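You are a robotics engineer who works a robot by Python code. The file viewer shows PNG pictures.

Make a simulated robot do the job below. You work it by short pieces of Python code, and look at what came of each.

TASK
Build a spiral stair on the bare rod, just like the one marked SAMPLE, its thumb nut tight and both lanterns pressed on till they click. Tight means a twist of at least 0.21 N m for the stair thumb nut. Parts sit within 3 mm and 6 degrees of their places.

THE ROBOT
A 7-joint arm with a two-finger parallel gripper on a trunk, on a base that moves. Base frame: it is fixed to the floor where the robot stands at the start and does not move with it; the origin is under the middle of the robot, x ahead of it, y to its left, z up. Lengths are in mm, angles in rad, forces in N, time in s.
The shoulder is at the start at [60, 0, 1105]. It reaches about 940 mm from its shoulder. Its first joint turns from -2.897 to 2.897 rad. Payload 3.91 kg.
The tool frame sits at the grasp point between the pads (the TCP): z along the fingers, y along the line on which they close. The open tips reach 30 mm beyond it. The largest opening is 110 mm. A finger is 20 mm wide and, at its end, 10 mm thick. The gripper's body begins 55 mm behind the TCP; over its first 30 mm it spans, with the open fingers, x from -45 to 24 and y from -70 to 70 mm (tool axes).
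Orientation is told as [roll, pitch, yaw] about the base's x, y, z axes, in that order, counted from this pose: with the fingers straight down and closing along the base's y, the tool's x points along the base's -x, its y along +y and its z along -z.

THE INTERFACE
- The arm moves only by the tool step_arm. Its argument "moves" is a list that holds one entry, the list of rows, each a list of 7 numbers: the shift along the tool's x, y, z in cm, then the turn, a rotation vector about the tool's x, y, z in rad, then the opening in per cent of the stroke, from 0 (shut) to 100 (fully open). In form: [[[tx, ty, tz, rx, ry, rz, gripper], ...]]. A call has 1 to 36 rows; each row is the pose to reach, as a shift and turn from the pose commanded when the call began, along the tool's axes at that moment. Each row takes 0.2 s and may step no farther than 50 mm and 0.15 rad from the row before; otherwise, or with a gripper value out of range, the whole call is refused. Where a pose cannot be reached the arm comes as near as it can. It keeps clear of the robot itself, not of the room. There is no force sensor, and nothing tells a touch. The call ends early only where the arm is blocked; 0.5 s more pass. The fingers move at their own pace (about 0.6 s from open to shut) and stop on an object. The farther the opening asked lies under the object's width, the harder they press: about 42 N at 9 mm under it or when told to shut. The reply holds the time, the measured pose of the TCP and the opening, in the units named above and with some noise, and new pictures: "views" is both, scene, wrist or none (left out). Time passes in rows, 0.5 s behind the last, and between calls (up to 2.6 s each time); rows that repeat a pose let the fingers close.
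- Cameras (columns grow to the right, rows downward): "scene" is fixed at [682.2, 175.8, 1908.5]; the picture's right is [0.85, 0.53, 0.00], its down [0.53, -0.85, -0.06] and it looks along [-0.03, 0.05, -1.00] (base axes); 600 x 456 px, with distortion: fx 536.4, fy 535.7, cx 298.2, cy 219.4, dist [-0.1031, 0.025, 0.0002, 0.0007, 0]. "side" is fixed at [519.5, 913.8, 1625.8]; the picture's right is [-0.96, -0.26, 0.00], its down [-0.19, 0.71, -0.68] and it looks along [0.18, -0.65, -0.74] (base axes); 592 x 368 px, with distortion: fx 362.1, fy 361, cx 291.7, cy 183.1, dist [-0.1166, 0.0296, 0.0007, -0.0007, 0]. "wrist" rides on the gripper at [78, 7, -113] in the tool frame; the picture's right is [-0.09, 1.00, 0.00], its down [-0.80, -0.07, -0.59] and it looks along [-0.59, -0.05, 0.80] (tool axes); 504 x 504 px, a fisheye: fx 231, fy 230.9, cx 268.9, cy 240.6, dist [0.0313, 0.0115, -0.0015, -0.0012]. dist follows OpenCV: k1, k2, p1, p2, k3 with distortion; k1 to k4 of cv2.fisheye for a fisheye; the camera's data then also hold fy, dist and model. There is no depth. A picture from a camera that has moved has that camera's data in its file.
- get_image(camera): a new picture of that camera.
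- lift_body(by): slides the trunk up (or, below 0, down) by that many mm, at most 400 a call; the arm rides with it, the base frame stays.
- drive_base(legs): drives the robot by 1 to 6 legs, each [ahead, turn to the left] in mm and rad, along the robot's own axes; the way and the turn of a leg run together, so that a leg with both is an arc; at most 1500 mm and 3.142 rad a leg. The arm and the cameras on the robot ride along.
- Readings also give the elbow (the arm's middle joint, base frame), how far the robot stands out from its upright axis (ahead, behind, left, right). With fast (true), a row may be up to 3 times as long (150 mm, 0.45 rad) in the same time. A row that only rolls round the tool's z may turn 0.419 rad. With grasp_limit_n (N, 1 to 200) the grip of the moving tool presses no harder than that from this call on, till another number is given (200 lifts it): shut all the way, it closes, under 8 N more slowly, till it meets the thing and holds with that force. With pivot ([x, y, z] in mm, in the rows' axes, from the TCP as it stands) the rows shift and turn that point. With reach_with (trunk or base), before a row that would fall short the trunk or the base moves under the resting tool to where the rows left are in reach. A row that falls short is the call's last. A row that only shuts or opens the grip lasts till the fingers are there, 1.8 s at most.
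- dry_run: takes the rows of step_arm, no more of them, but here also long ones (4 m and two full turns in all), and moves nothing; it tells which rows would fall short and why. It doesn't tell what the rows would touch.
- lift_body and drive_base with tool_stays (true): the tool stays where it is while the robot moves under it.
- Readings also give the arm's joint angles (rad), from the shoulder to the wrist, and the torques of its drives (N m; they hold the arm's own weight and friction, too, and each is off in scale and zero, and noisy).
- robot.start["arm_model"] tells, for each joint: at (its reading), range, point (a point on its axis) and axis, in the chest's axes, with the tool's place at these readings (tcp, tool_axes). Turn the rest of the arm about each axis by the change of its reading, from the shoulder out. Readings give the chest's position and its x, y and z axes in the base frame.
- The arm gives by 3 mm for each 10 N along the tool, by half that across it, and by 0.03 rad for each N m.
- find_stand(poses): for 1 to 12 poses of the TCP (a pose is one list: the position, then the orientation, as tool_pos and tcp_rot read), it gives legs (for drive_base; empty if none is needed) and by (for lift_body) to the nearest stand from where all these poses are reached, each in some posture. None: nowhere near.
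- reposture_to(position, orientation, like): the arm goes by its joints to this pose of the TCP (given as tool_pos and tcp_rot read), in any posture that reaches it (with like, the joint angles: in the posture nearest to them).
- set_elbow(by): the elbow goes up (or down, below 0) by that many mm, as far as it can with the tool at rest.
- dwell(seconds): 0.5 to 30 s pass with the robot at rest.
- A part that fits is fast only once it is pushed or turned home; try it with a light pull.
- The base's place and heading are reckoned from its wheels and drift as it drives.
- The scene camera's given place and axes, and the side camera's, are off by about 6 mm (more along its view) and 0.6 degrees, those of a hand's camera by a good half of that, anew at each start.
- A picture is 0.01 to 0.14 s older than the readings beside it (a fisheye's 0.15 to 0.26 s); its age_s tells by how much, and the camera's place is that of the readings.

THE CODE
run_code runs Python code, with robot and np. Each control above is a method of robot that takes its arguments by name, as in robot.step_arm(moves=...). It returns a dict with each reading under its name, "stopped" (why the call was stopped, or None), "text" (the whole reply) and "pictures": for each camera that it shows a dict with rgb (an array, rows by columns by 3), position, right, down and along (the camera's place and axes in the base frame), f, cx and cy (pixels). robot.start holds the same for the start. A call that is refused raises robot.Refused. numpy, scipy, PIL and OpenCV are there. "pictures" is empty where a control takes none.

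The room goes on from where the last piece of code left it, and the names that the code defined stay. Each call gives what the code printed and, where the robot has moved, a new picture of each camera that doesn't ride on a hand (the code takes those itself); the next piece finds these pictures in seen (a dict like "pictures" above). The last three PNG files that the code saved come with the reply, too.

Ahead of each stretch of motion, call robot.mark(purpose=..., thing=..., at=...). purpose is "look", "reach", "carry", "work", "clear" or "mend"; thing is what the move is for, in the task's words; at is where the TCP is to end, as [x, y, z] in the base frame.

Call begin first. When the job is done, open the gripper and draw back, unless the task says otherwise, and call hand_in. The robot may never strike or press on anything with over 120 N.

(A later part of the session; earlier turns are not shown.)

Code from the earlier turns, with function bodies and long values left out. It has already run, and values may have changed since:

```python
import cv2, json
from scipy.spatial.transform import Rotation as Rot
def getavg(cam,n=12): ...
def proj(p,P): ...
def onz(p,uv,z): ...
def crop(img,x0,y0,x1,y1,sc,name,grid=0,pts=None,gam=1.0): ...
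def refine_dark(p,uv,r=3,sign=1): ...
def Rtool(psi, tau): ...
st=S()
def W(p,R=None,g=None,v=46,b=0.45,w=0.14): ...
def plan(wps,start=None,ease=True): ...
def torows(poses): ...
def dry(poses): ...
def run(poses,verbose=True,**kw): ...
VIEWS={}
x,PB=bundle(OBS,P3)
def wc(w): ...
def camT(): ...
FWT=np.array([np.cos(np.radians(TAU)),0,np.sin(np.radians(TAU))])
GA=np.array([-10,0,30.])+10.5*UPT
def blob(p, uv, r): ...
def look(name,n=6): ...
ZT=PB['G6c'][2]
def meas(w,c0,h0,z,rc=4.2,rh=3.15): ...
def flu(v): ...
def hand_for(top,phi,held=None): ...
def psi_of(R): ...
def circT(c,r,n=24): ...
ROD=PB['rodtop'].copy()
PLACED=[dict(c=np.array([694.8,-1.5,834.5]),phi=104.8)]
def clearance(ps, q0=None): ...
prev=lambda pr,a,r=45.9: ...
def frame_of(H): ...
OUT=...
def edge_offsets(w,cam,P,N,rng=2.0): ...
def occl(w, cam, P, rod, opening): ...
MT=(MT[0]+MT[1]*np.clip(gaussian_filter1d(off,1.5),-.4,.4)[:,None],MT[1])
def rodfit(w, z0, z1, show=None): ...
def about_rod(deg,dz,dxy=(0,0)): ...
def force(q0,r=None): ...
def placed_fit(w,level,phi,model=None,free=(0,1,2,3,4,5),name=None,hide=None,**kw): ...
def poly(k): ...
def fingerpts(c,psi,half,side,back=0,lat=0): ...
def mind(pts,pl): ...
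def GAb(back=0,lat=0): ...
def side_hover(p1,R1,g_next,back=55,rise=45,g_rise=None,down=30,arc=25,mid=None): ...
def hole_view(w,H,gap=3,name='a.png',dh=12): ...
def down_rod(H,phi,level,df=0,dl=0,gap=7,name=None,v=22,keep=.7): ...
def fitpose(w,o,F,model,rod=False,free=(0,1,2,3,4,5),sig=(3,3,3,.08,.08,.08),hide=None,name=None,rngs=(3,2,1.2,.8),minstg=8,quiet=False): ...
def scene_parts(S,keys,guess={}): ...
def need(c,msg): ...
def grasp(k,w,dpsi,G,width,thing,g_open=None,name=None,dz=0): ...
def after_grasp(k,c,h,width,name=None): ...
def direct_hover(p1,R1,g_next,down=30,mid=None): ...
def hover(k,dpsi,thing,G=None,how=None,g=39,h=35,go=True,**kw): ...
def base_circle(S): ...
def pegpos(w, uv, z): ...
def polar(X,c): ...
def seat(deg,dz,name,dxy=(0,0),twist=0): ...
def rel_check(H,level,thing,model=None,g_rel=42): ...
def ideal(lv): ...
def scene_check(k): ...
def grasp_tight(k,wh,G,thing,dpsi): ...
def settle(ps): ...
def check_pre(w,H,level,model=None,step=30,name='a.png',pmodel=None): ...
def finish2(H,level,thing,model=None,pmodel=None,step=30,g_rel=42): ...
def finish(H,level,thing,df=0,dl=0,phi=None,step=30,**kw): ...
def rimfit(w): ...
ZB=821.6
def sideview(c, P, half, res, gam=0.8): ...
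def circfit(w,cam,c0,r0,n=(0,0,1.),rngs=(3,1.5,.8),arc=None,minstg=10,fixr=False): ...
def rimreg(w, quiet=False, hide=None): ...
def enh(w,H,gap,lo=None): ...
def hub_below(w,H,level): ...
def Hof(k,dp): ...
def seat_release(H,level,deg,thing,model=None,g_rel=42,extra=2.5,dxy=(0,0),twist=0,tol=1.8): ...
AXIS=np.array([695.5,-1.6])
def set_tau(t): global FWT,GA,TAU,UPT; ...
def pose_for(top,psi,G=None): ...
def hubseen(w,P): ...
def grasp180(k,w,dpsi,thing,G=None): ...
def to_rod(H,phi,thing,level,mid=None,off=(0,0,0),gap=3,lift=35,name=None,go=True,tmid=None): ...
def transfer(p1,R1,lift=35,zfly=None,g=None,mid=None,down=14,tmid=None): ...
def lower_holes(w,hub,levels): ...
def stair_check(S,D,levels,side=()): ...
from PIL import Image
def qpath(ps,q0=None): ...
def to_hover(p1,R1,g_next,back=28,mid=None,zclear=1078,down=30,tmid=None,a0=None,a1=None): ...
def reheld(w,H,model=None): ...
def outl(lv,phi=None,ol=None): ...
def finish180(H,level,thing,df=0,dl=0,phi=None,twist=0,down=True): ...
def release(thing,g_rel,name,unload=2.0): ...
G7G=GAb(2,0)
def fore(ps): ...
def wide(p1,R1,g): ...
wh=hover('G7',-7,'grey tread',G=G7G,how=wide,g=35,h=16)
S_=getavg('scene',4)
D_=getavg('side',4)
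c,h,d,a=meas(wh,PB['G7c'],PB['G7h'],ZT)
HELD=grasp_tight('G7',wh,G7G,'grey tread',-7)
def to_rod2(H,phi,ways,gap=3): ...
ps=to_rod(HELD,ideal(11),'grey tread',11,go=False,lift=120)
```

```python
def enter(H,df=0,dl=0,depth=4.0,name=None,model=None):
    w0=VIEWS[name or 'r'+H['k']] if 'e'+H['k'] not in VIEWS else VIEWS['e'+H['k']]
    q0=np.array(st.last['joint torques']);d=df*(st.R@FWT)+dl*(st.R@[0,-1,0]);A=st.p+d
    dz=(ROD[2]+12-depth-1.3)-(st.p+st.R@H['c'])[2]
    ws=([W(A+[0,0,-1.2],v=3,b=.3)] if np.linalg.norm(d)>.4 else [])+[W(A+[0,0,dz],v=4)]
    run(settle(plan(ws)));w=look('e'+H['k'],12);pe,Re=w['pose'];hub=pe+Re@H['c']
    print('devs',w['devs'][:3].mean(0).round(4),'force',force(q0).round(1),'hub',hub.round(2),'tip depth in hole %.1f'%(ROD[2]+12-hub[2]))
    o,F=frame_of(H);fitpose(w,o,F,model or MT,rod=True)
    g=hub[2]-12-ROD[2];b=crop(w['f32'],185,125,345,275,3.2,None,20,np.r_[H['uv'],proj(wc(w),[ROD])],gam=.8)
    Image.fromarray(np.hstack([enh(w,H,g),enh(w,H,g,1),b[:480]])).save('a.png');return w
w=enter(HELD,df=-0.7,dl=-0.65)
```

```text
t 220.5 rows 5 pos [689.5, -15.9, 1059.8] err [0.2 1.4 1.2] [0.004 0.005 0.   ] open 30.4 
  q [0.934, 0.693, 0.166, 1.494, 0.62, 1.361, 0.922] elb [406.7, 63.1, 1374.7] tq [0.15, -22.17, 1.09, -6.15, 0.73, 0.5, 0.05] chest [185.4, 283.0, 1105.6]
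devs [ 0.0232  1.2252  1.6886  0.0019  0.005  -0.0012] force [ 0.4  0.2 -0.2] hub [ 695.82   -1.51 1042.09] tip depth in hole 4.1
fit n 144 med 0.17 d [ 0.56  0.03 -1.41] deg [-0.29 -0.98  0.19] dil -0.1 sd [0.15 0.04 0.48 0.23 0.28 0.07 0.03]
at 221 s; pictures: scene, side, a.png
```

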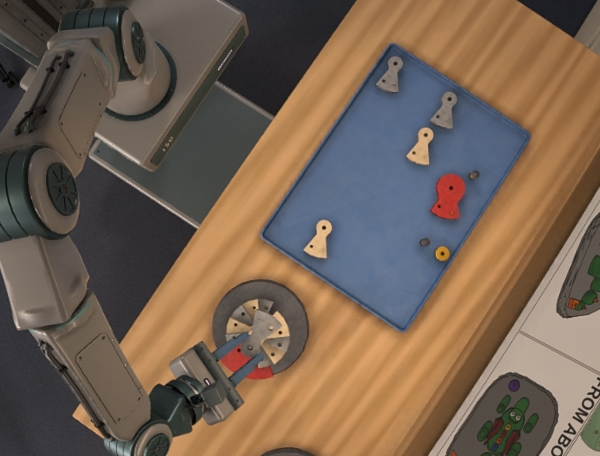

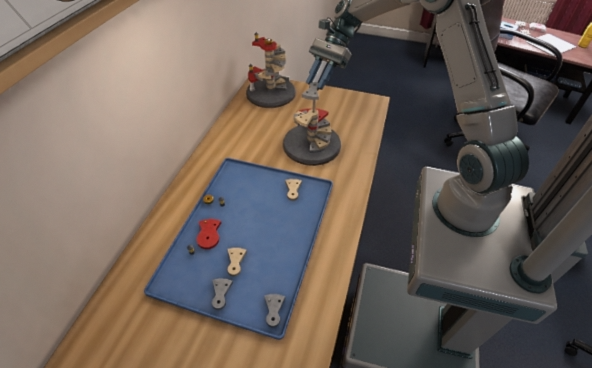

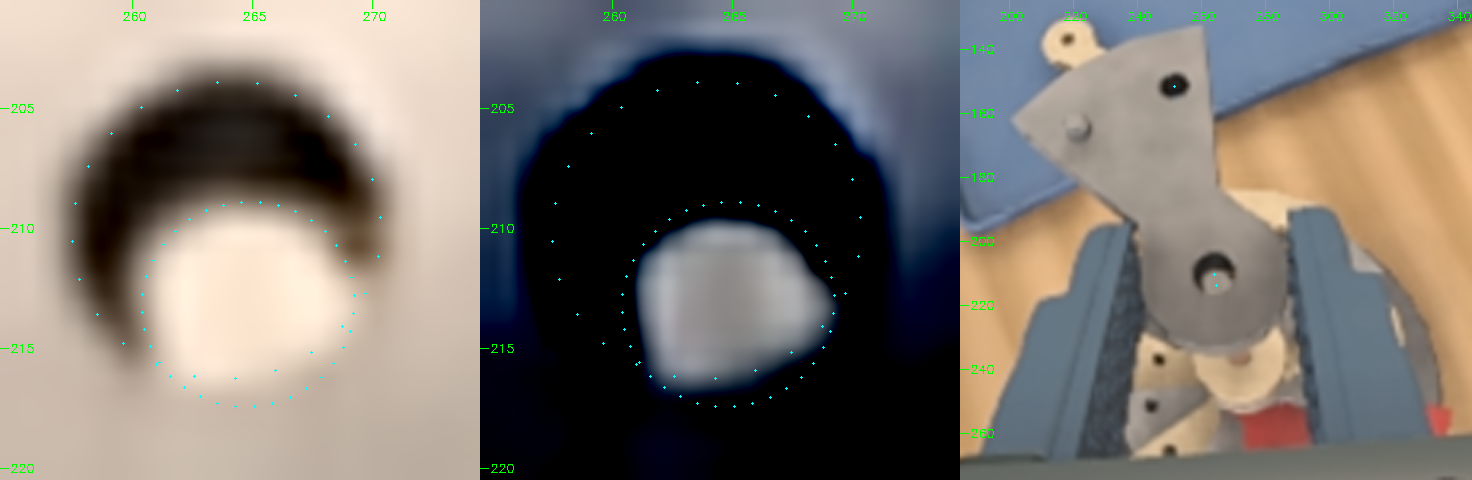

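```python
def down_rod(H,phi,level,df=0,dl=0,gap=7,name=None,v=22,keep=.7):
    A=st.p
    xy=AXIS+keep*((A+st.R@H['c'])[:2]-AXIS)
    p,R=hand_for([xy[0],xy[1],ZB+12*level+gap-1.0],phi,H)
    ws=[W(A+[0,0,-18],v=11,b=.2),W(p,R,v=v)] if A[2]-p[2]>32 else [W(p,R,v=9)]
    ps=settle(plan(ws));print(len(ps),clearance(ps))
    run(ps);w=look(name or 'd'+H['k']);print(w['devs'][:3].mean(0).round(4))
    pe,Re=w['pose'];print('hub at',(pe+Re@H['c']).round(2),'hole at',(pe+Re@H['h']).round(2))
    return w
HELD=reheld(w,HELD) if False else HELD
print(finish(HELD,11,'grey tread'))
```

```text
8 ('forearm 184 body 38 fingers 10 ikerr 0.0', array([0.89, 0.81, 0.11, 1.53, 0.67, 1.25, 0.79]))
t 222.6 rows 8 pos [688.5, -15.2, 978.0] err [-0.6  1.6  0.6] [0.    0.004 0.002] open 30.4 
  q [0.93, 0.813, 0.159, 1.532, 0.63, 1.236, 0.817] elb [427.9, 38.7, 1338.0] tq [-0.25, -23.09, 1.31, -5.23, 0.66, 0.63, 0.09] chest [185.5, 282.9, 1105.6]
[0.078  0.7933 1.4669 0.0005 0.0028 0.0012]
hub at [695.7   -1.4  960.61] hole at [707.86  42.89 960.6 ]
held 6dof: fit n 106 med 0.19 d [0.07 0.11 0.71] deg [-0.43  0.84  0.11] dil -0.17 sd [0.37 0.06 1.19 0.34 0.54 0.11 0.09]
held flat: fit n 107 med 0.19 d [0.01 0.05 0.  ] deg [0.   0.   0.22] dil -0.26 sd [0.04 0.06 0.09 0.02]
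held phi 74.87 ideal 74.6 hub [695.68  -1.38 960.61]
prev: fit n 54 med 0.1 d [ 0.04  0.   -2.59] deg [ 0.    0.   -1.04] dil -0.08 sd [0.09 0.07 0.2  0.11 0.04]
{'c': array([695.70562144,  -1.35353593, 939.01261739]), 'phi': np.float64(43.75673061668278)}
mismatch in tread axes [  0.03  -0.96 -21.59]
t 223.8 rows 5 pos [688.2, -16.2, 971.3] err [-0.7  0.5  2.4] [ 0.    -0.001  0.002] open 30.4 
  q [0.932, 0.824, 0.159, 1.539, 0.639, 1.218, 0.808] elb [428.9, 40.4, 1334.2] tq [0.44, -19.69, 0.72, -4.75, 0.14, 0.06, 0.0] chest [185.1, 283.2, 1105.7]
[-0.1317  0.3447  3.1642  0.0009 -0.0013  0.0029]
force [0.  0.6 4.7]
top z 953.5 nominal 953.6 turn in grip [ 0.4  -1.27  0.02]
t 225.2 rows 5 pos [688.9, -16.2, 983.2] err [-0.   0.5  0.3] [ 0.001 -0.001  0.002] open 42.1 
  q [0.932, 0.801, 0.159, 1.541, 0.639, 1.236, 0.82] elb [425.5, 43.1, 1342.7] tq [0.27, -23.14, 1.38, -5.96, 0.61, 0.67, 0.11] chest [185.4, 283.0, 1105.6]
fit n 110 med 0.15 d [ 0.78 -0.6  -1.24] deg [0.65 0.86 0.7 ] dil -0.14 sd [0.35 0.06 1.27 0.38 0.62 0.11 0.08]
placed {'c': array([696.29347222,  -1.01964756, 952.35884155]), 'phi': np.float64(74.59933680793881)}
fit n 104 med 0.17 d [-0.18 -0.56  0.  ] deg [0.   0.   0.46] dil -0.42 sd [0.05 0.06 0.09 0.03]
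placed {'c': array([695.99230868,  -1.93004267, 953.6       ]), 'phi': np.float64(74.36377905384703)}
  level 10 (np.float64(45.97), np.float64(44.05)) ideal 44.60000000000002
  level 9 (np.float64(46.66), np.float64(14.81)) ideal 14.600000000000023
True
at 225 s; pictures: scene, side, a.png, b.png
```

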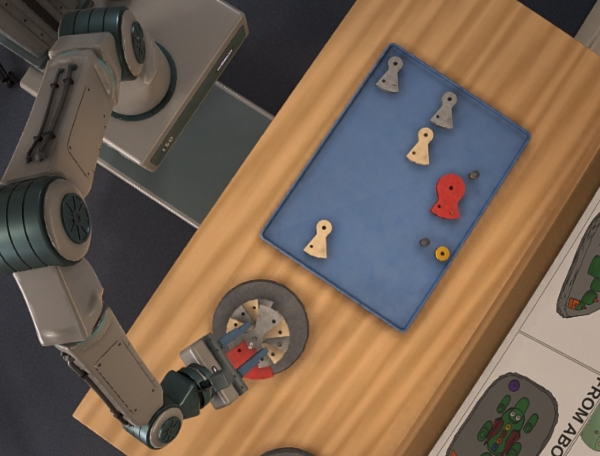

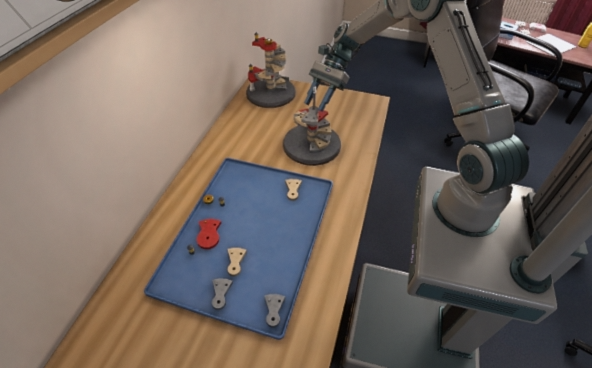

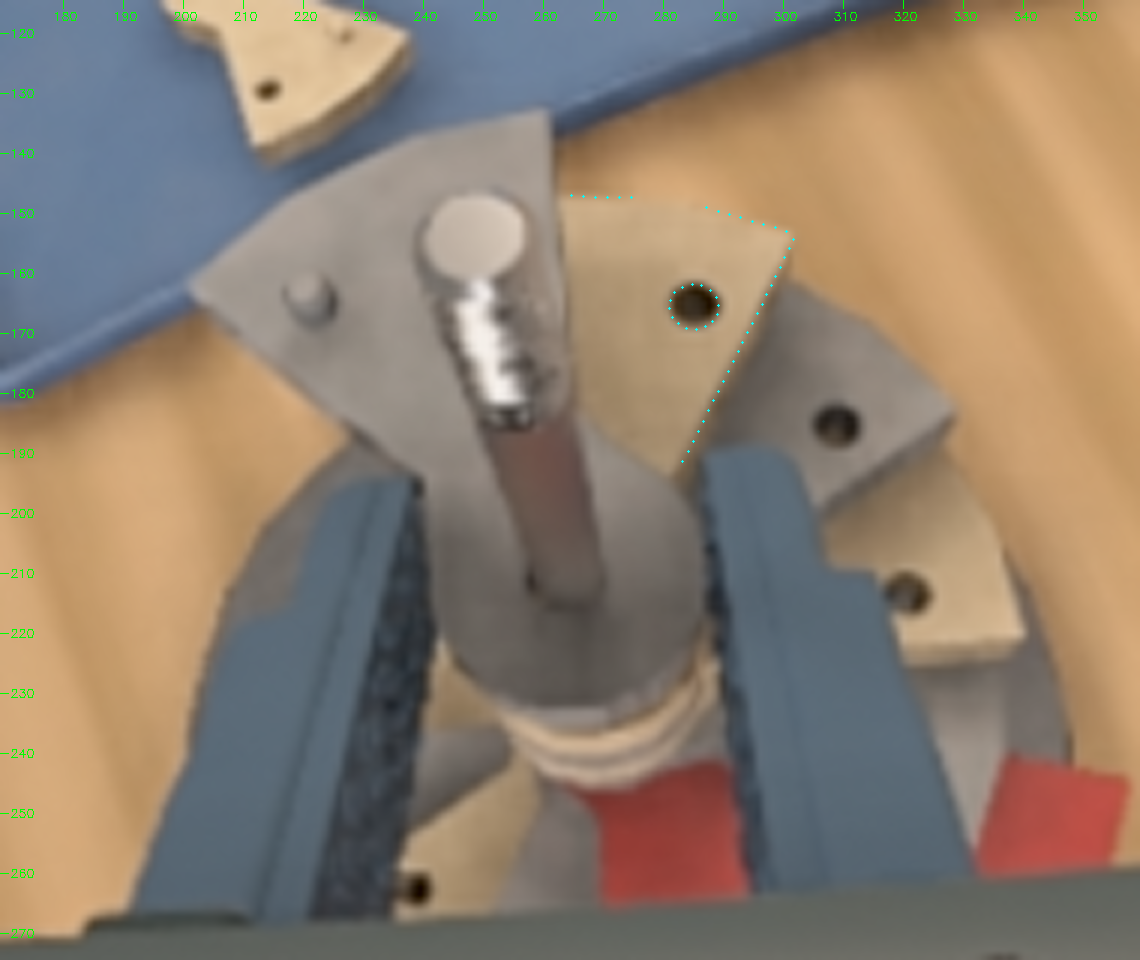

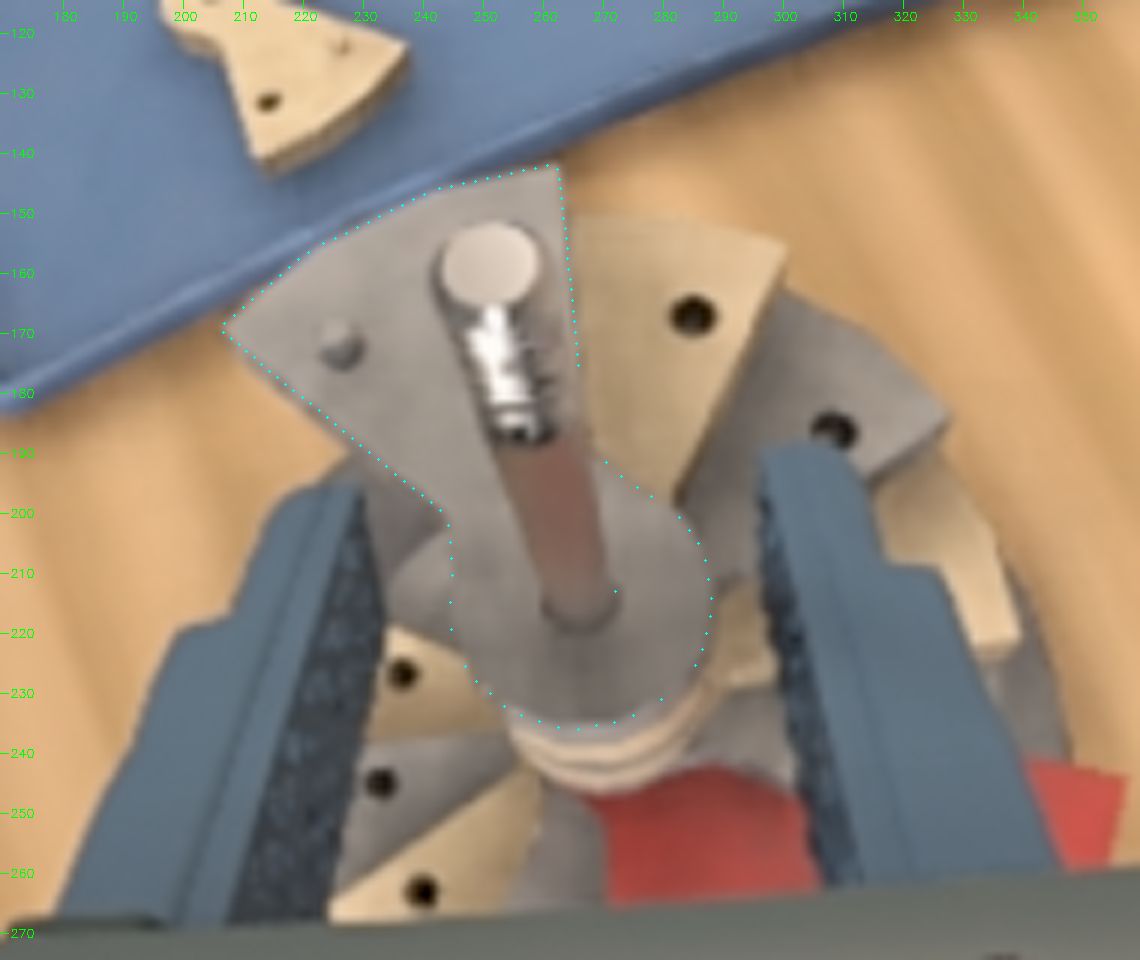

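```python
set_tau(35)
for dp in (195,187):
    ps=hover('T5',dp,'tan tread',how=to_hover,back=24,zclear=1080,mid=[690,150,1075],go=False)
    print(np.c_[np.array([p for p,_,_ in ps]),fore(ps)].round(0))
    q=qpath(ps)[-1]
    Hh=dict(c=GA,h=GA+45.9*(np.cos(np.radians(dp))*FWT+np.sin(np.radians(dp))*np.array([0,1,0])))
    p,R=hand_for([*AXIS,1049],ideal(12),Hh);p2,_=hand_for([*AXIS,ZB+144],ideal(12),Hh)
    pp=plan([W([700,200,1000],Rtool(150,35)),W([700,100,1090],Rtool(220,35)),W(p,R),W(p2,R)],start=ps[-1]);print(psi_of(R));print(qpath(pp,q)[::4].round(2),qpath(pp,q)[-1].round(2))
```

```text
15 every row is in reach ('forearm 121 body 53 fingers 20 ikerr 0.0', array([0.4 , 0.84, 0.11, 1.81, 0.55, 0.92, 0.59]))
[[ 686.  -22. 1008.  205.  627. -155. 1153.]
 [ 682.  -32. 1050.  239.  623. -164. 1195.]
 [ 680.  -15. 1079.  250.  627. -146. 1227.]
 [ 683.   28. 1078.  227.  641. -101. 1232.]
 [ 685.   71. 1077.  212.  654.  -55. 1236.]
 [ 688.  113. 1069.  199.  668.   -9. 1232.]
 [ 691.  150. 1047.  182.  682.   31. 1213.]
 [ 693.  177. 1014.  159.  695.   59. 1182.]
 [ 695.  196.  976.  136.  706.   79. 1143.]
 [ 697.  214.  937.  123.  716.   98. 1104.]
 [ 699.  229.  902.  124.  725.  114. 1070.]
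 [ 699.  230.  882.  122.  726.  116. 1049.]
 [ 699.  230.  876.  121.  726.  116. 1044.]
 [ 699.  230.  873.  121.  726.  116. 1041.]
 [ 699.  230.  872.  121.  726.  116. 1040.]]
299.6
[[ 0.36  0.83  0.07  1.78  0.52  0.99  0.55]
 [ 0.3   0.76  0.06  1.59  0.22  1.36  0.34]
 [ 0.25  0.72  0.06  1.47 -0.06  1.56 -0.03]
 [ 0.18  0.64  0.    1.49 -0.32  1.54 -0.49]
 [ 0.16  0.52 -0.02  1.65 -0.56  1.31 -0.89]
 [ 0.24  0.39  0.    1.87 -0.78  0.93 -1.24]
 [ 0.39  0.34  0.    2.06 -1.01  0.45 -1.57]] [ 0.3   0.46 -0.12  2.11 -1.36  0.3  -1.22]
15 every row is in reach ('forearm 115 body 53 fingers 20 ikerr 0.0', array([0.42, 0.82, 0.11, 1.86, 0.64, 0.85, 0.61]))
[[ 686.  -22. 1008.  205.  627. -155. 1153.]
 [ 682.  -32. 1050.  239.  623. -164. 1195.]
 [ 680.  -15. 1079.  250.  626. -146. 1227.]
 [ 683.   28. 1078.  227.  638. -100. 1232.]
 [ 685.   71. 1077.  212.  650.  -53. 1236.]
 [ 688.  113. 1069.  200.  661.   -8. 1232.]
 [ 691.  150. 1047.  183.  673.   31. 1213.]
 [ 693.  177. 1014.  160.  683.   60. 1182.]
 [ 694.  196.  976.  135.  692.   79. 1143.]
 [ 696.  214.  937.  120.  701.   97. 1104.]
 [ 698.  229.  902.  119.  707.  111. 1070.]
 [ 698.  230.  882.  116.  708.  113. 1049.]
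 [ 698.  230.  876.  116.  708.  113. 1044.]
 [ 698.  230.  873.  115.  708.  113. 1041.]
 [ 698.  230.  872.  115.  708.  113. 1040.]]
291.6
[[ 0.38  0.81  0.07  1.83  0.61  0.93  0.58]
 [ 0.31  0.76  0.05  1.63  0.29  1.29  0.41]
 [ 0.26  0.73  0.06  1.49  0.01  1.53  0.08]
 [ 0.19  0.66  0.01  1.47 -0.26  1.57 -0.37]
 [ 0.16  0.55 -0.02  1.6  -0.5   1.38 -0.8 ]
 [ 0.22  0.43 -0.    1.81 -0.73  1.03 -1.16]
 [ 0.35  0.36 -0.    2.02 -0.98  0.56 -1.47]] [ 0.3   0.48 -0.09  2.07 -1.23  0.41 -1.21]
at 225 s; pictures: scene, side
```

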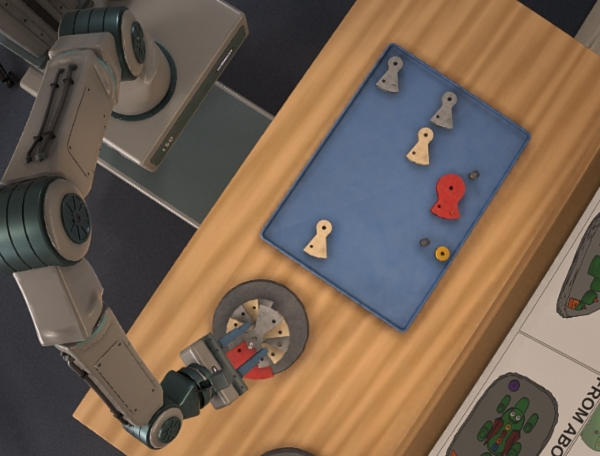

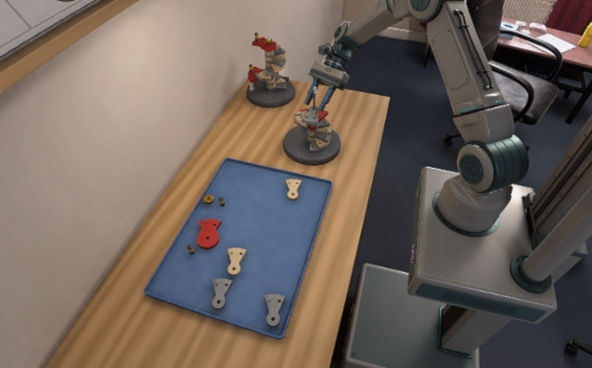

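```python
scene_check('T5')
wh=hover('T5',187,'tan tread',how=to_hover,back=24,zclear=1080,mid=[690,150,1075])
S_=getavg('scene',4);D_=getavg('side',4);stair_check(S_,D_,range(6,12))
```

```text
scene T5 [-0.  0.  0.] 45.9 0.1
15 every row is in reach ('forearm 115 body 53 fingers 20 ikerr 0.0', array([0.42, 0.82, 0.11, 1.86, 0.64, 0.85, 0.61]))
t 228.4 rows 15 pos [697.0, 230.6, 874.9] err [-0.8  0.5  2.7] [-0.002 -0.001 -0.006] open 38.8 
  q [0.564, 0.838, 0.297, 1.871, 0.471, 0.785, 0.747] elb [507.3, 123.4, 1332.7] tq [0.26, -20.07, 1.87, -4.02, 0.3, 0.41, 0.07] chest [185.3, 283.2, 1106.0]
6 [ 0.2 -0.1] [45.21, 254.56] ideal 254.6 
7 [-0.2  0.2] [45.07, 315.37] ideal 314.6 
8 [-0.3  0.4] [45.32, 345.95] ideal 344.6 
9 [-0.1  0.9] [46.22, 16.65] ideal 14.6 
10 [-0.1  0.7] [46.89, 45.98] ideal 44.6 
11 [0.  0.9] [47.57, 75.14] ideal 74.6
at 228 s; pictures: scene, side, c.png
```

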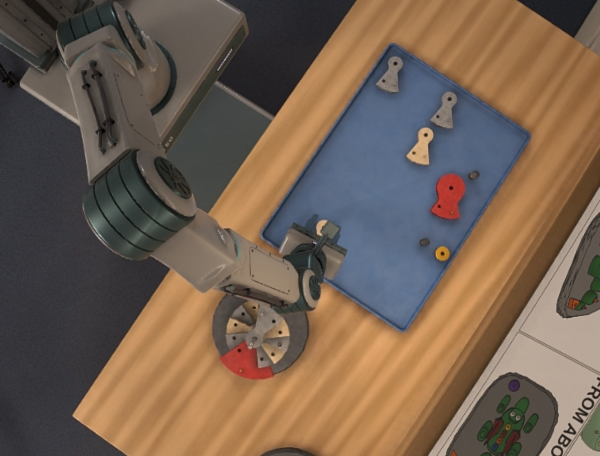

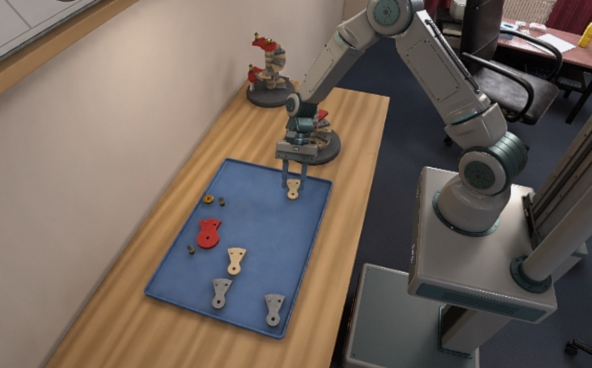

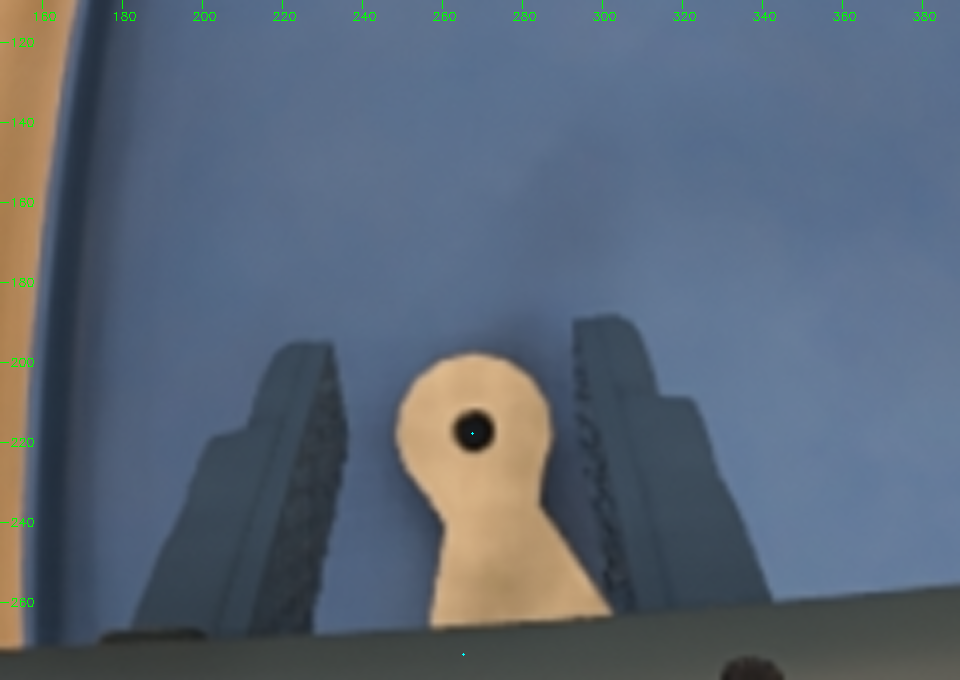

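```python
PLACED[-1]=dict(c=np.array([*AXIS,ZB+132]),phi=74.7)
HELD=grasp180('T5',wh,187,'tan tread')
ps=to_rod(HELD,ideal(12),'tan tread',12,go=False,lift=45,mid=[700,150,0]);print(np.c_[np.array([p for p,_,_ in ps]),fore(ps),[psi_of(R) for _,R,_ in ps],qpath(ps)[:,5]*100].round(0))
```

```text
seen [697.32 240.71 817.35] [8.4  8.55]
fit n 68 med 0.13 d [ 0.05 -0.09  0.  ] deg [0.   0.   0.14] dil 0.07 sd [0.05 0.04 0.14 0.03]
t 230.0 rows 6 pos [699.6, 231.8, 837.8] err [0.9 1.6 1.4] [ 0.     0.001 -0.006] open 30.3 
  q [0.557, 0.922, 0.291, 1.845, 0.476, 0.735, 0.717] elb [525.5, 113.9, 1306.8] tq [0.4, -21.33, 2.04, -3.15, 0.2, 0.52, 0.08] chest [185.4, 283.1, 1106.0]
fit n 61 med 0.17 d [0.06 0.03 0.  ] deg [ 0.    0.   -0.77] dil -0.02 sd [0.04 0.04 0.16 0.03]
held [  8.55  -0.06 -20.18] [-36.95   5.99 -20.18] moved [ 0.91 -0.55  0.  ] corner z 1.85
30 would fall short: row 25 (row 25: joint 7 at its end (1 is at the shoulder); short by 0.0 mm and 0.087 rad; another posture of the arm reaches the last pose; with reach_with the robot looks for a place from which the rows are in reach) ('forearm 115 body 81 fingers 11 ikerr 0.0', array([ 0.39,  0.32,  0.02,  2.01, -0.93,  0.54, -1.6 ]))
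[[ 699.  230.  854.  115.  709.  113. 1022.   95.   77.]
 [ 699.  228.  885.  116.  714.  112. 1053.   97.   86.]
 [ 699.  222.  905.  121.  730.  108. 1073.  105.   98.]
 [ 699.  215.  922.  132.  745.  107. 1090.  113.  109.]
 [ 699.  209.  940.  147.  760.  108. 1108.  121.  119.]
 [ 699.  202.  958.  164.  773.  111. 1126.  129.  128.]
 [ 699.  196.  976.  184.  785.  116. 1144.  137.  136.]
 [ 699.  190.  994.  203.  796.  122. 1162.  145.  144.]
 [ 699.  183. 1011.  223.  804.  129. 1179.  153.  151.]
 [ 700.  176. 1027.  241.  811.  137. 1195.  161.  156.]
 [ 699.  169. 1042.  258.  815.  146. 1210.  169.  160.]
 [ 699.  161. 1055.  272.  817.  154. 1223.  177.  162.]
 [ 699.  153. 1066.  285.  816.  162. 1234.  184.  163.]
 [ 699.  144. 1076.  295.  814.  169. 1244.  192.  162.]
 [ 699.  135. 1084.  302.  809.  176. 1251.  200.  159.]
 [ 698.  125. 1090.  307.  802.  181. 1258.  208.  155.]
 [ 698.  115. 1094.  310.  793.  185. 1262.  216.  150.]
 [ 698.  105. 1097.  310.  782.  187. 1265.  224.  144.]
 [ 697.   94. 1099.  307.  769.  187. 1267.  232.  136.]
 [ 696.   83. 1098.  303.  755.  184. 1266.  240.  128.]
 [ 696.   71. 1098.  297.  740.  180. 1265.  248.  118.]
 [ 695.   60. 1097.  290.  724.  173. 1265.  256.  109.]
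 [ 695.   48. 1096.  283.  708.  165. 1264.  264.   98.]
 [ 694.   36. 1095.  276.  691.  154. 1263.  271.   88.]
 [ 693.   25. 1094.  269.  674.  141. 1262.  279.   77.]
 [ 693.   13. 1093.  262.  658.  126. 1261.  287.   65.]
 [ 692.    6. 1079.  247.  648.  115. 1247.  292.   56.]
 [ 692.    6. 1073.  241.  648.  115. 1240.  292.   55.]
 [ 692.    6. 1070.  239.  648.  115. 1238.  292.   54.]
 [ 692.    6. 1069.  238.  648.  115. 1237.  292.   54.]]
at 230 s; pictures: scene, side, c.png, b.png
```

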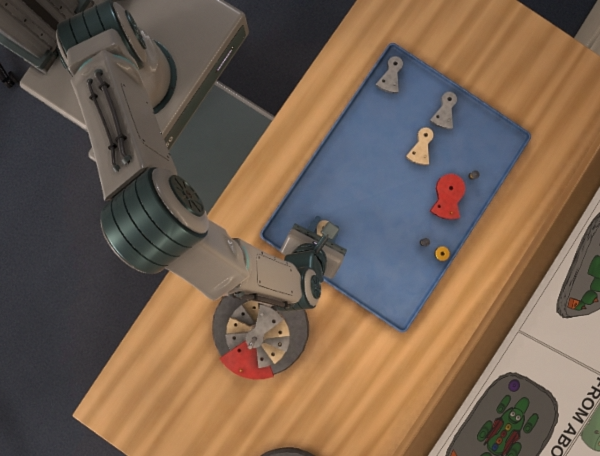

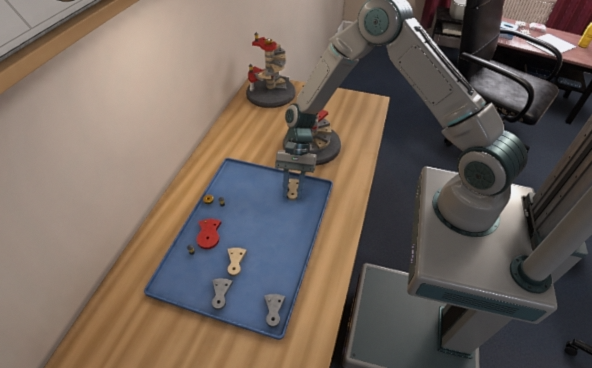

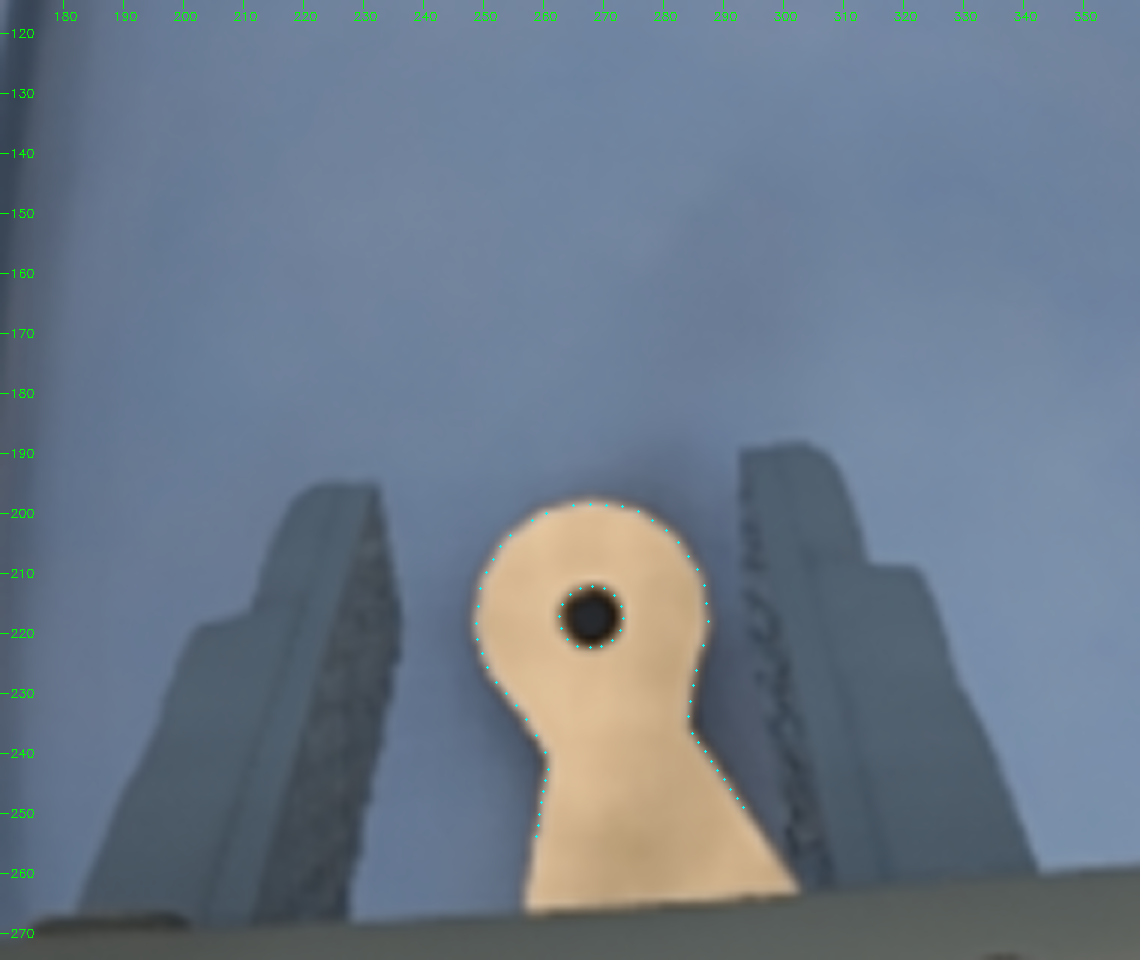

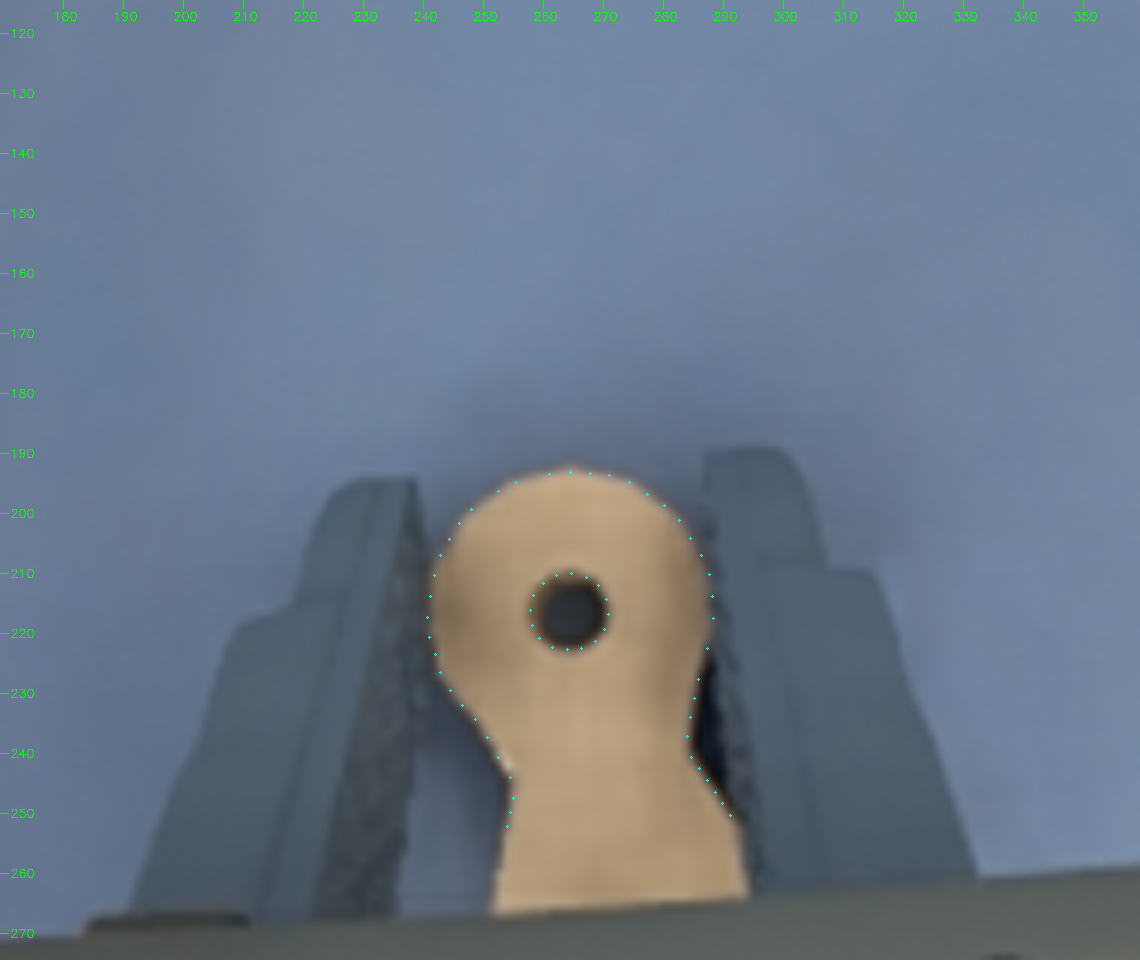

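```python
p,R=hand_for(np.array([*AXIS,ROD[2]+12+2.7]),ideal(12),HELD);p2,_=hand_for([*AXIS,ZB+144-3],ideal(12),HELD);a1=psi_of(R);print(a1)
def path12(m1,m2,t1=35,t2=35,am=(170,250)):
    return settle(plan([W(st.p+[0,0,45],v=30,b=14),W(m1,Rtool(am[0],t1)),W(m2,Rtool(am[1],t2)),W(p+[0,0,24],R,b=10),W(p,R,v=20)]))
for m1,m2,t1,t2,am in (([700,190,1000],[698,90,1085],35,35,(170,250)),([700,190,1000],[698,90,1085],35,45,(170,250)),([700,190,950],[698,110,1040],35,40,(190,275)),([700,190,950],[720,110,1040],35,45,(190,275)),([700,190,1000],[698,60,1085],35,50,(170,260))):
    ps=path12(m1,m2,t1,t2,am);full=ps+plan([W(p2,R)],start=ps[-1]);print(len(ps),dry(ps)[:150],'|',dry(full)[:120])
print(robot.dry_run(moves=[torows(ps)]))
```

```text
292.1744738125128
30 would fall short: row 25 (row 25: joint 7 at its end (1 is at the shoulder); short by 0.0 mm and 0.105 rad; another posture of the arm reaches the las | would fall short: row 25 (row 25: joint 7 at its end (1 is at the shoulder); short by 0.0 mm and 0.105 rad; another post
30 would fall short: row 25 (row 25: joint 7 at its end (1 is at the shoulder); short by 1.0 mm and 0.105 rad; another posture of the arm reaches the las | would fall short: row 25 (row 25: joint 7 at its end (1 is at the shoulder); short by 1.0 mm and 0.105 rad; another post
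30 would fall short: row 25 (row 25: joint 7 at its end (1 is at the shoulder); short by 1.0 mm and 0.122 rad; another posture of the arm reaches the las | would fall short: row 25 (row 25: joint 7 at its end (1 is at the shoulder); short by 1.0 mm and 0.122 rad; another post
30 would fall short: row 25, 26 (row 25: joint 7 at its end (1 is at the shoulder); short by 1.0 mm and 0.14 rad; another posture of the arm reaches the  | would fall short: row 25, 26 (row 25: joint 7 at its end (1 is at the shoulder); short by 1.0 mm and 0.14 rad; another p
30 would fall short: row 25, 26 (row 25: joint 7 at its end (1 is at the shoulder); short by 0.0 mm and 0.087 rad; another posture of the arm reaches the | would fall short: row 25, 26 (row 25: joint 7 at its end (1 is at the shoulder); short by 0.0 mm and 0.087 rad; another 
{'stopped': None, 'text': 'would fall short: row 25, 26 (row 25: joint 7 at its end (1 is at the shoulder); short by 0.0 mm and 0.087 rad; another posture of the arm reaches the last pose; with reach_with the robot looks for a place from which the rows are in reach)', 'would fall short': 'row 25, 26 (row 25: joint 7 at its end (1 is at the shoulder); short by 0.0 mm and 0.087 rad; another posture of the arm reaches the last pose; with reach_with the robot looks for a place from which the rows are in reach)', 'pictures': {}}
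at 230 s; pictures: scene, side
```

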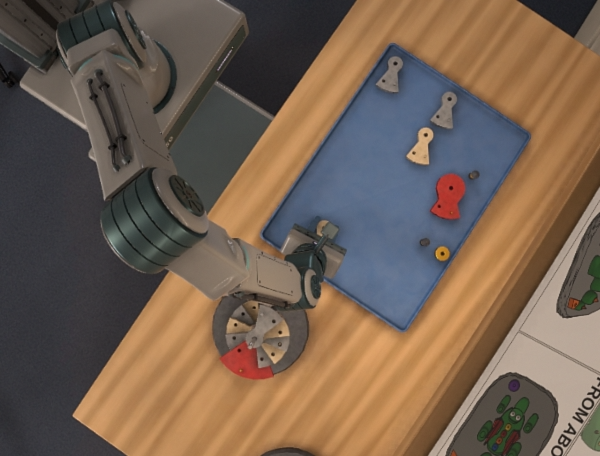

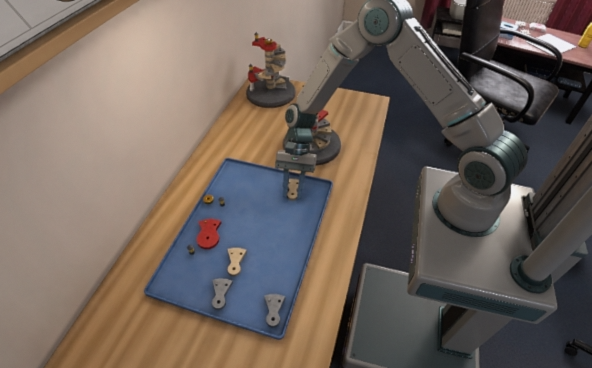

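```python
def torows(poses):
    out=[];pv=np.zeros(3)
    for p,R,g in poses:
        r=Rot.from_matrix(st.R.T@R).as_rotvec();n=np.linalg.norm(r)
        if n>1e-6:
            r2=r*(1-2*np.pi/n)
            if np.linalg.norm(r2-pv)<np.linalg.norm(r-pv): r=r2
        pv=r;out.append([float(x) for x in np.r_[st.R.T@(p-st.p)/10,r,np.clip(g,0,100)]])
    return out
ps=to_rod(HELD,ideal(12),'tan tread',12,go=False,lift=45,mid=[700,150,0])
print(dry(ps+plan([W(p2,R)],start=ps[-1])))
```

```text
30 every row is in reach ('forearm 115 body 81 fingers 11 ikerr 0.0', array([ 0.39,  0.32,  0.02,  2.01, -0.93,  0.54, -1.6 ]))
every row is in reach
at 230 s; pictures: scene, side
```

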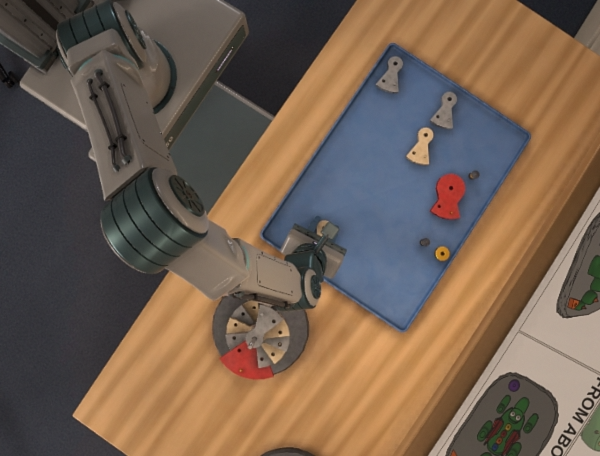

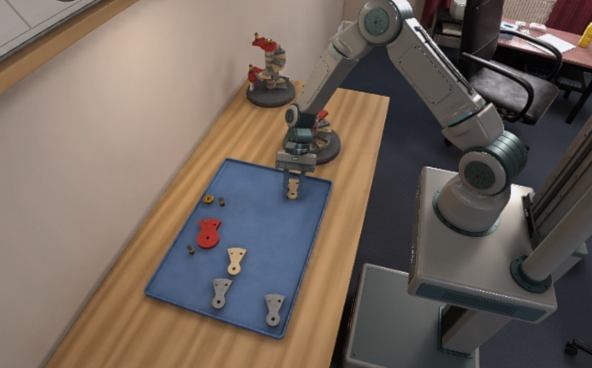

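```python
w=to_rod(HELD,ideal(12),'tan tread',12,lift=45,mid=[700,150,0])
def foot_offset(w,H,level,model=None,phi=None,name='b.png'):
    # where the top placed tread's hub lies in this view's own frame, against the held hub
    pe,Re=w['pose'];o,F=frame_of(H);cam=camT();ol=H.get('out',OUT)
    hp=[proj(cam,np.c_[ol,np.full(len(ol),z)]@F.T+o).astype(np.float32) for z in(0,-6,-12)]
    def hide(P):
        uv=proj(cam,P);return np.array([max(cv2.pointPolygonTest(h_,(float(a),float(b)),True) for h_ in hp)>-2.5 for a,b in uv])
    c=wc(w);X=[];P0=[]
    for lv in range(1,level):
        P=prev(dict(c=np.array([*AXIS,ZB+12*lv]),phi=ideal(lv)),0);Pt=((P-pe)@Re)[None];uv=proj(c,P)[0]
        if lv<level-11 or uv[1]>255 or hide(Pt)[0] or occl(w,cam,Pt,None,w['rd']['opening']+6)[0]: continue
        r_=3.15*231/np.linalg.norm(P-c['position'])
        try: u2,e=blob(w,refine_dark(w,uv,4),r_)
        except Exception: continue
        d=onz(c,u2,P[2])[0]-P;print(lv,'fwd,left',flu(Re.T@d)[:2].round(2),(e/r_).round(1));P0.append(uv)
    crop(w['f32'],190,140,345,275,6,name,10,np.array(P0+[proj(c,ROD)[0]]),gam=.8)
foot_offset(w,HELD,12)
```

```text
30 every row is in reach ('forearm 115 body 81 fingers 11 ikerr 0.0', array([ 0.39,  0.32,  0.02,  2.01, -0.93,  0.54, -1.6 ]))
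t 236.1 rows 30 pos [694.0, 8.2, 1070.0] err [1.7 1.9 1. ] [-0.002  0.001  0.005] open 30.3 
  q [0.848, 0.372, 0.569, 2.014, -1.155, 0.696, -1.443] elb [368.1, 169.0, 1447.2] tq [0.08, -15.58, 1.4, -6.21, -0.54, 0.15, 0.14] chest [185.4, 283.0, 1106.0]
[ 1.0962  1.3611  1.1334 -0.0025  0.0013  0.004 ]
hub at [ 696.4    -0.6  1049.65] axis by pose: fwd 0.58 left -1.22
3 fwd,left [-4.89  8.73] [3.  3.5]
4 fwd,left [-0.4   5.92] [1.2 4.4]
5 fwd,left [2.41 7.68] [1.2 3.2]
6 fwd,left [-0.07 -3.41] [1.2 3.5]
10 fwd,left [-4.07  0.  ] [2.1 3.1]
at 236 s; pictures: scene, side, a.png, b.png
```

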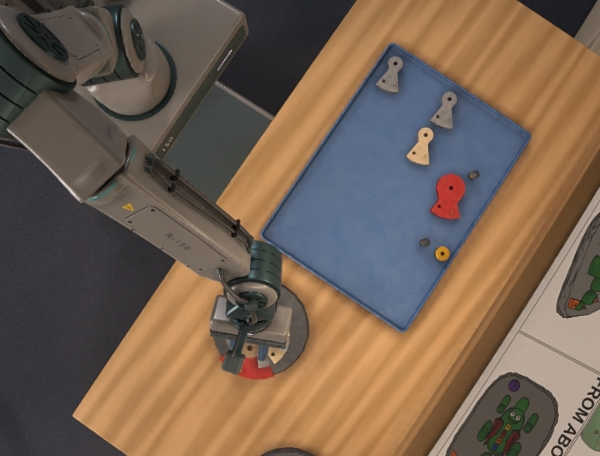

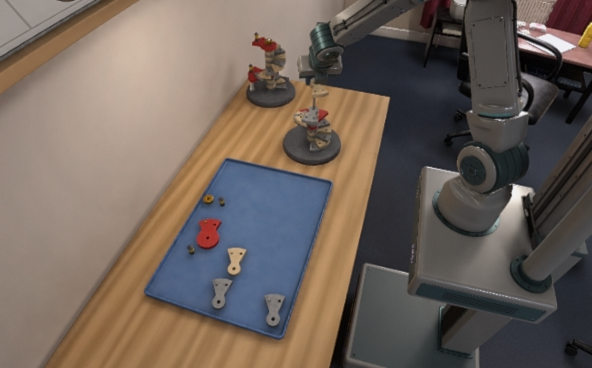

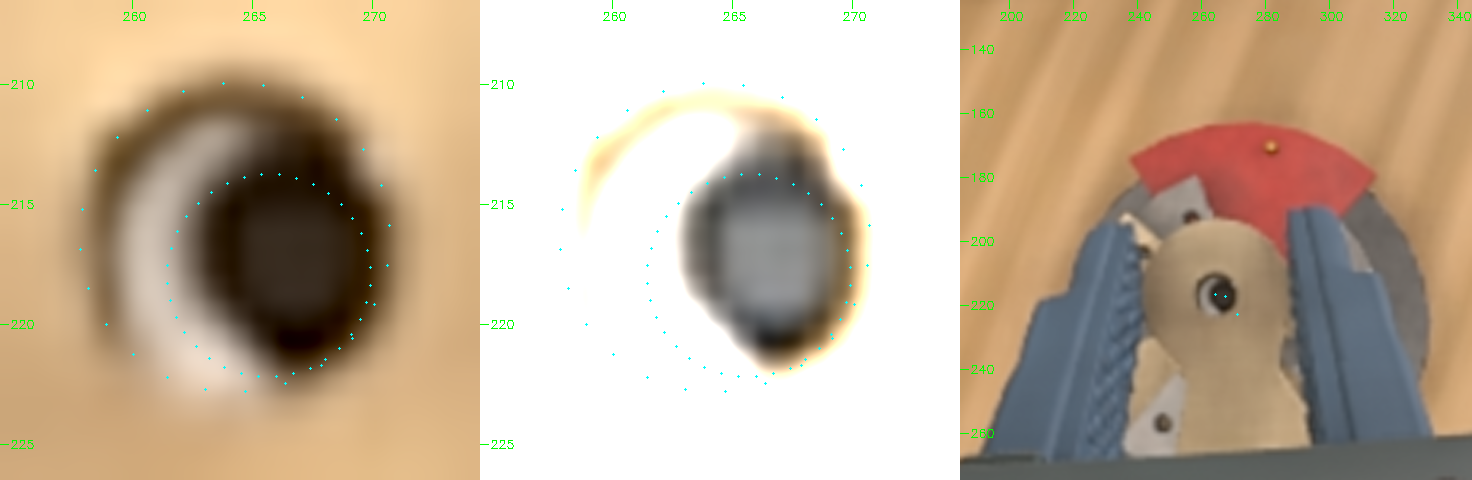

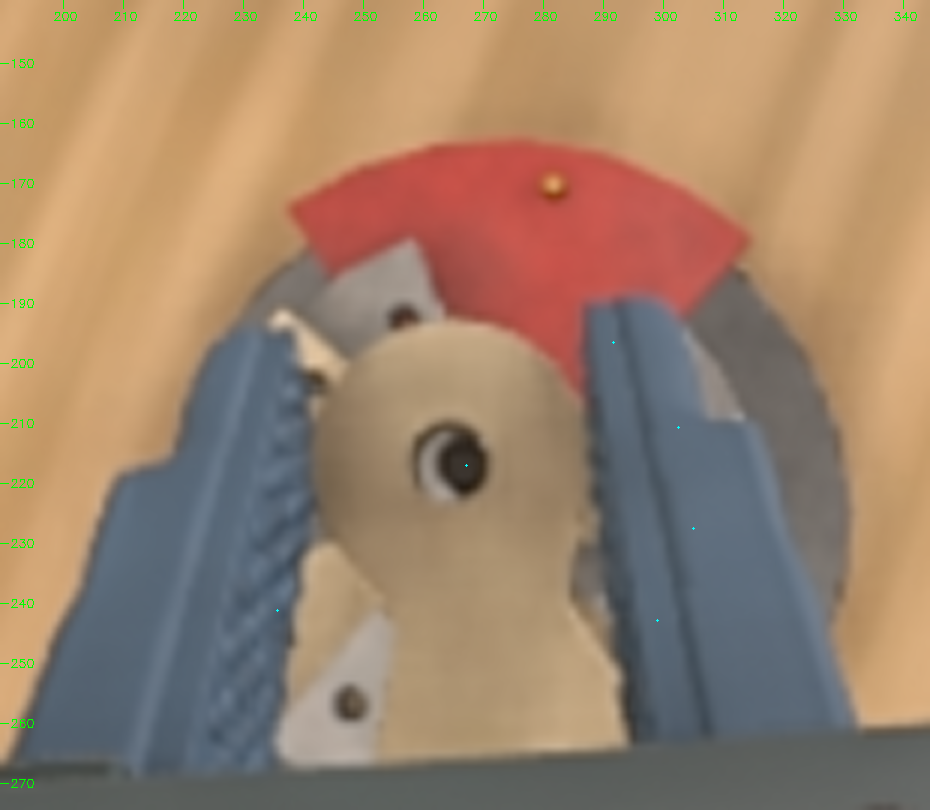

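```python
w=enter(HELD,df=0.5,dl=-1.0)
```

```text
t 237.3 rows 5 pos [690.8, 7.7, 1062.0] err [-0.8  2.2  1. ] [-0.002  0.001  0.003] open 30.3 
  q [0.84, 0.384, 0.555, 2.025, -1.182, 0.684, -1.414] elb [373.9, 165.6, 1443.6] tq [-0.33, -15.3, 1.14, -6.43, -0.61, 0.22, 0.14] chest [185.4, 283.1, 1106.0]
devs [-0.3768  1.4467  1.0837 -0.0023  0.0015  0.0029] force [-0.   0.2 -0.2] hub [ 694.5    -1.34 1041.67] tip depth in hole 4.5
fit n 60 med 0.21 d [-0.06  0.14  0.17] deg [ 3.75 -2.26  0.27] dil 0.05 sd [0.08 0.08 0.6  1.75 1.24 0.24 0.04]
at 237 s; pictures: scene, side, a.png
```

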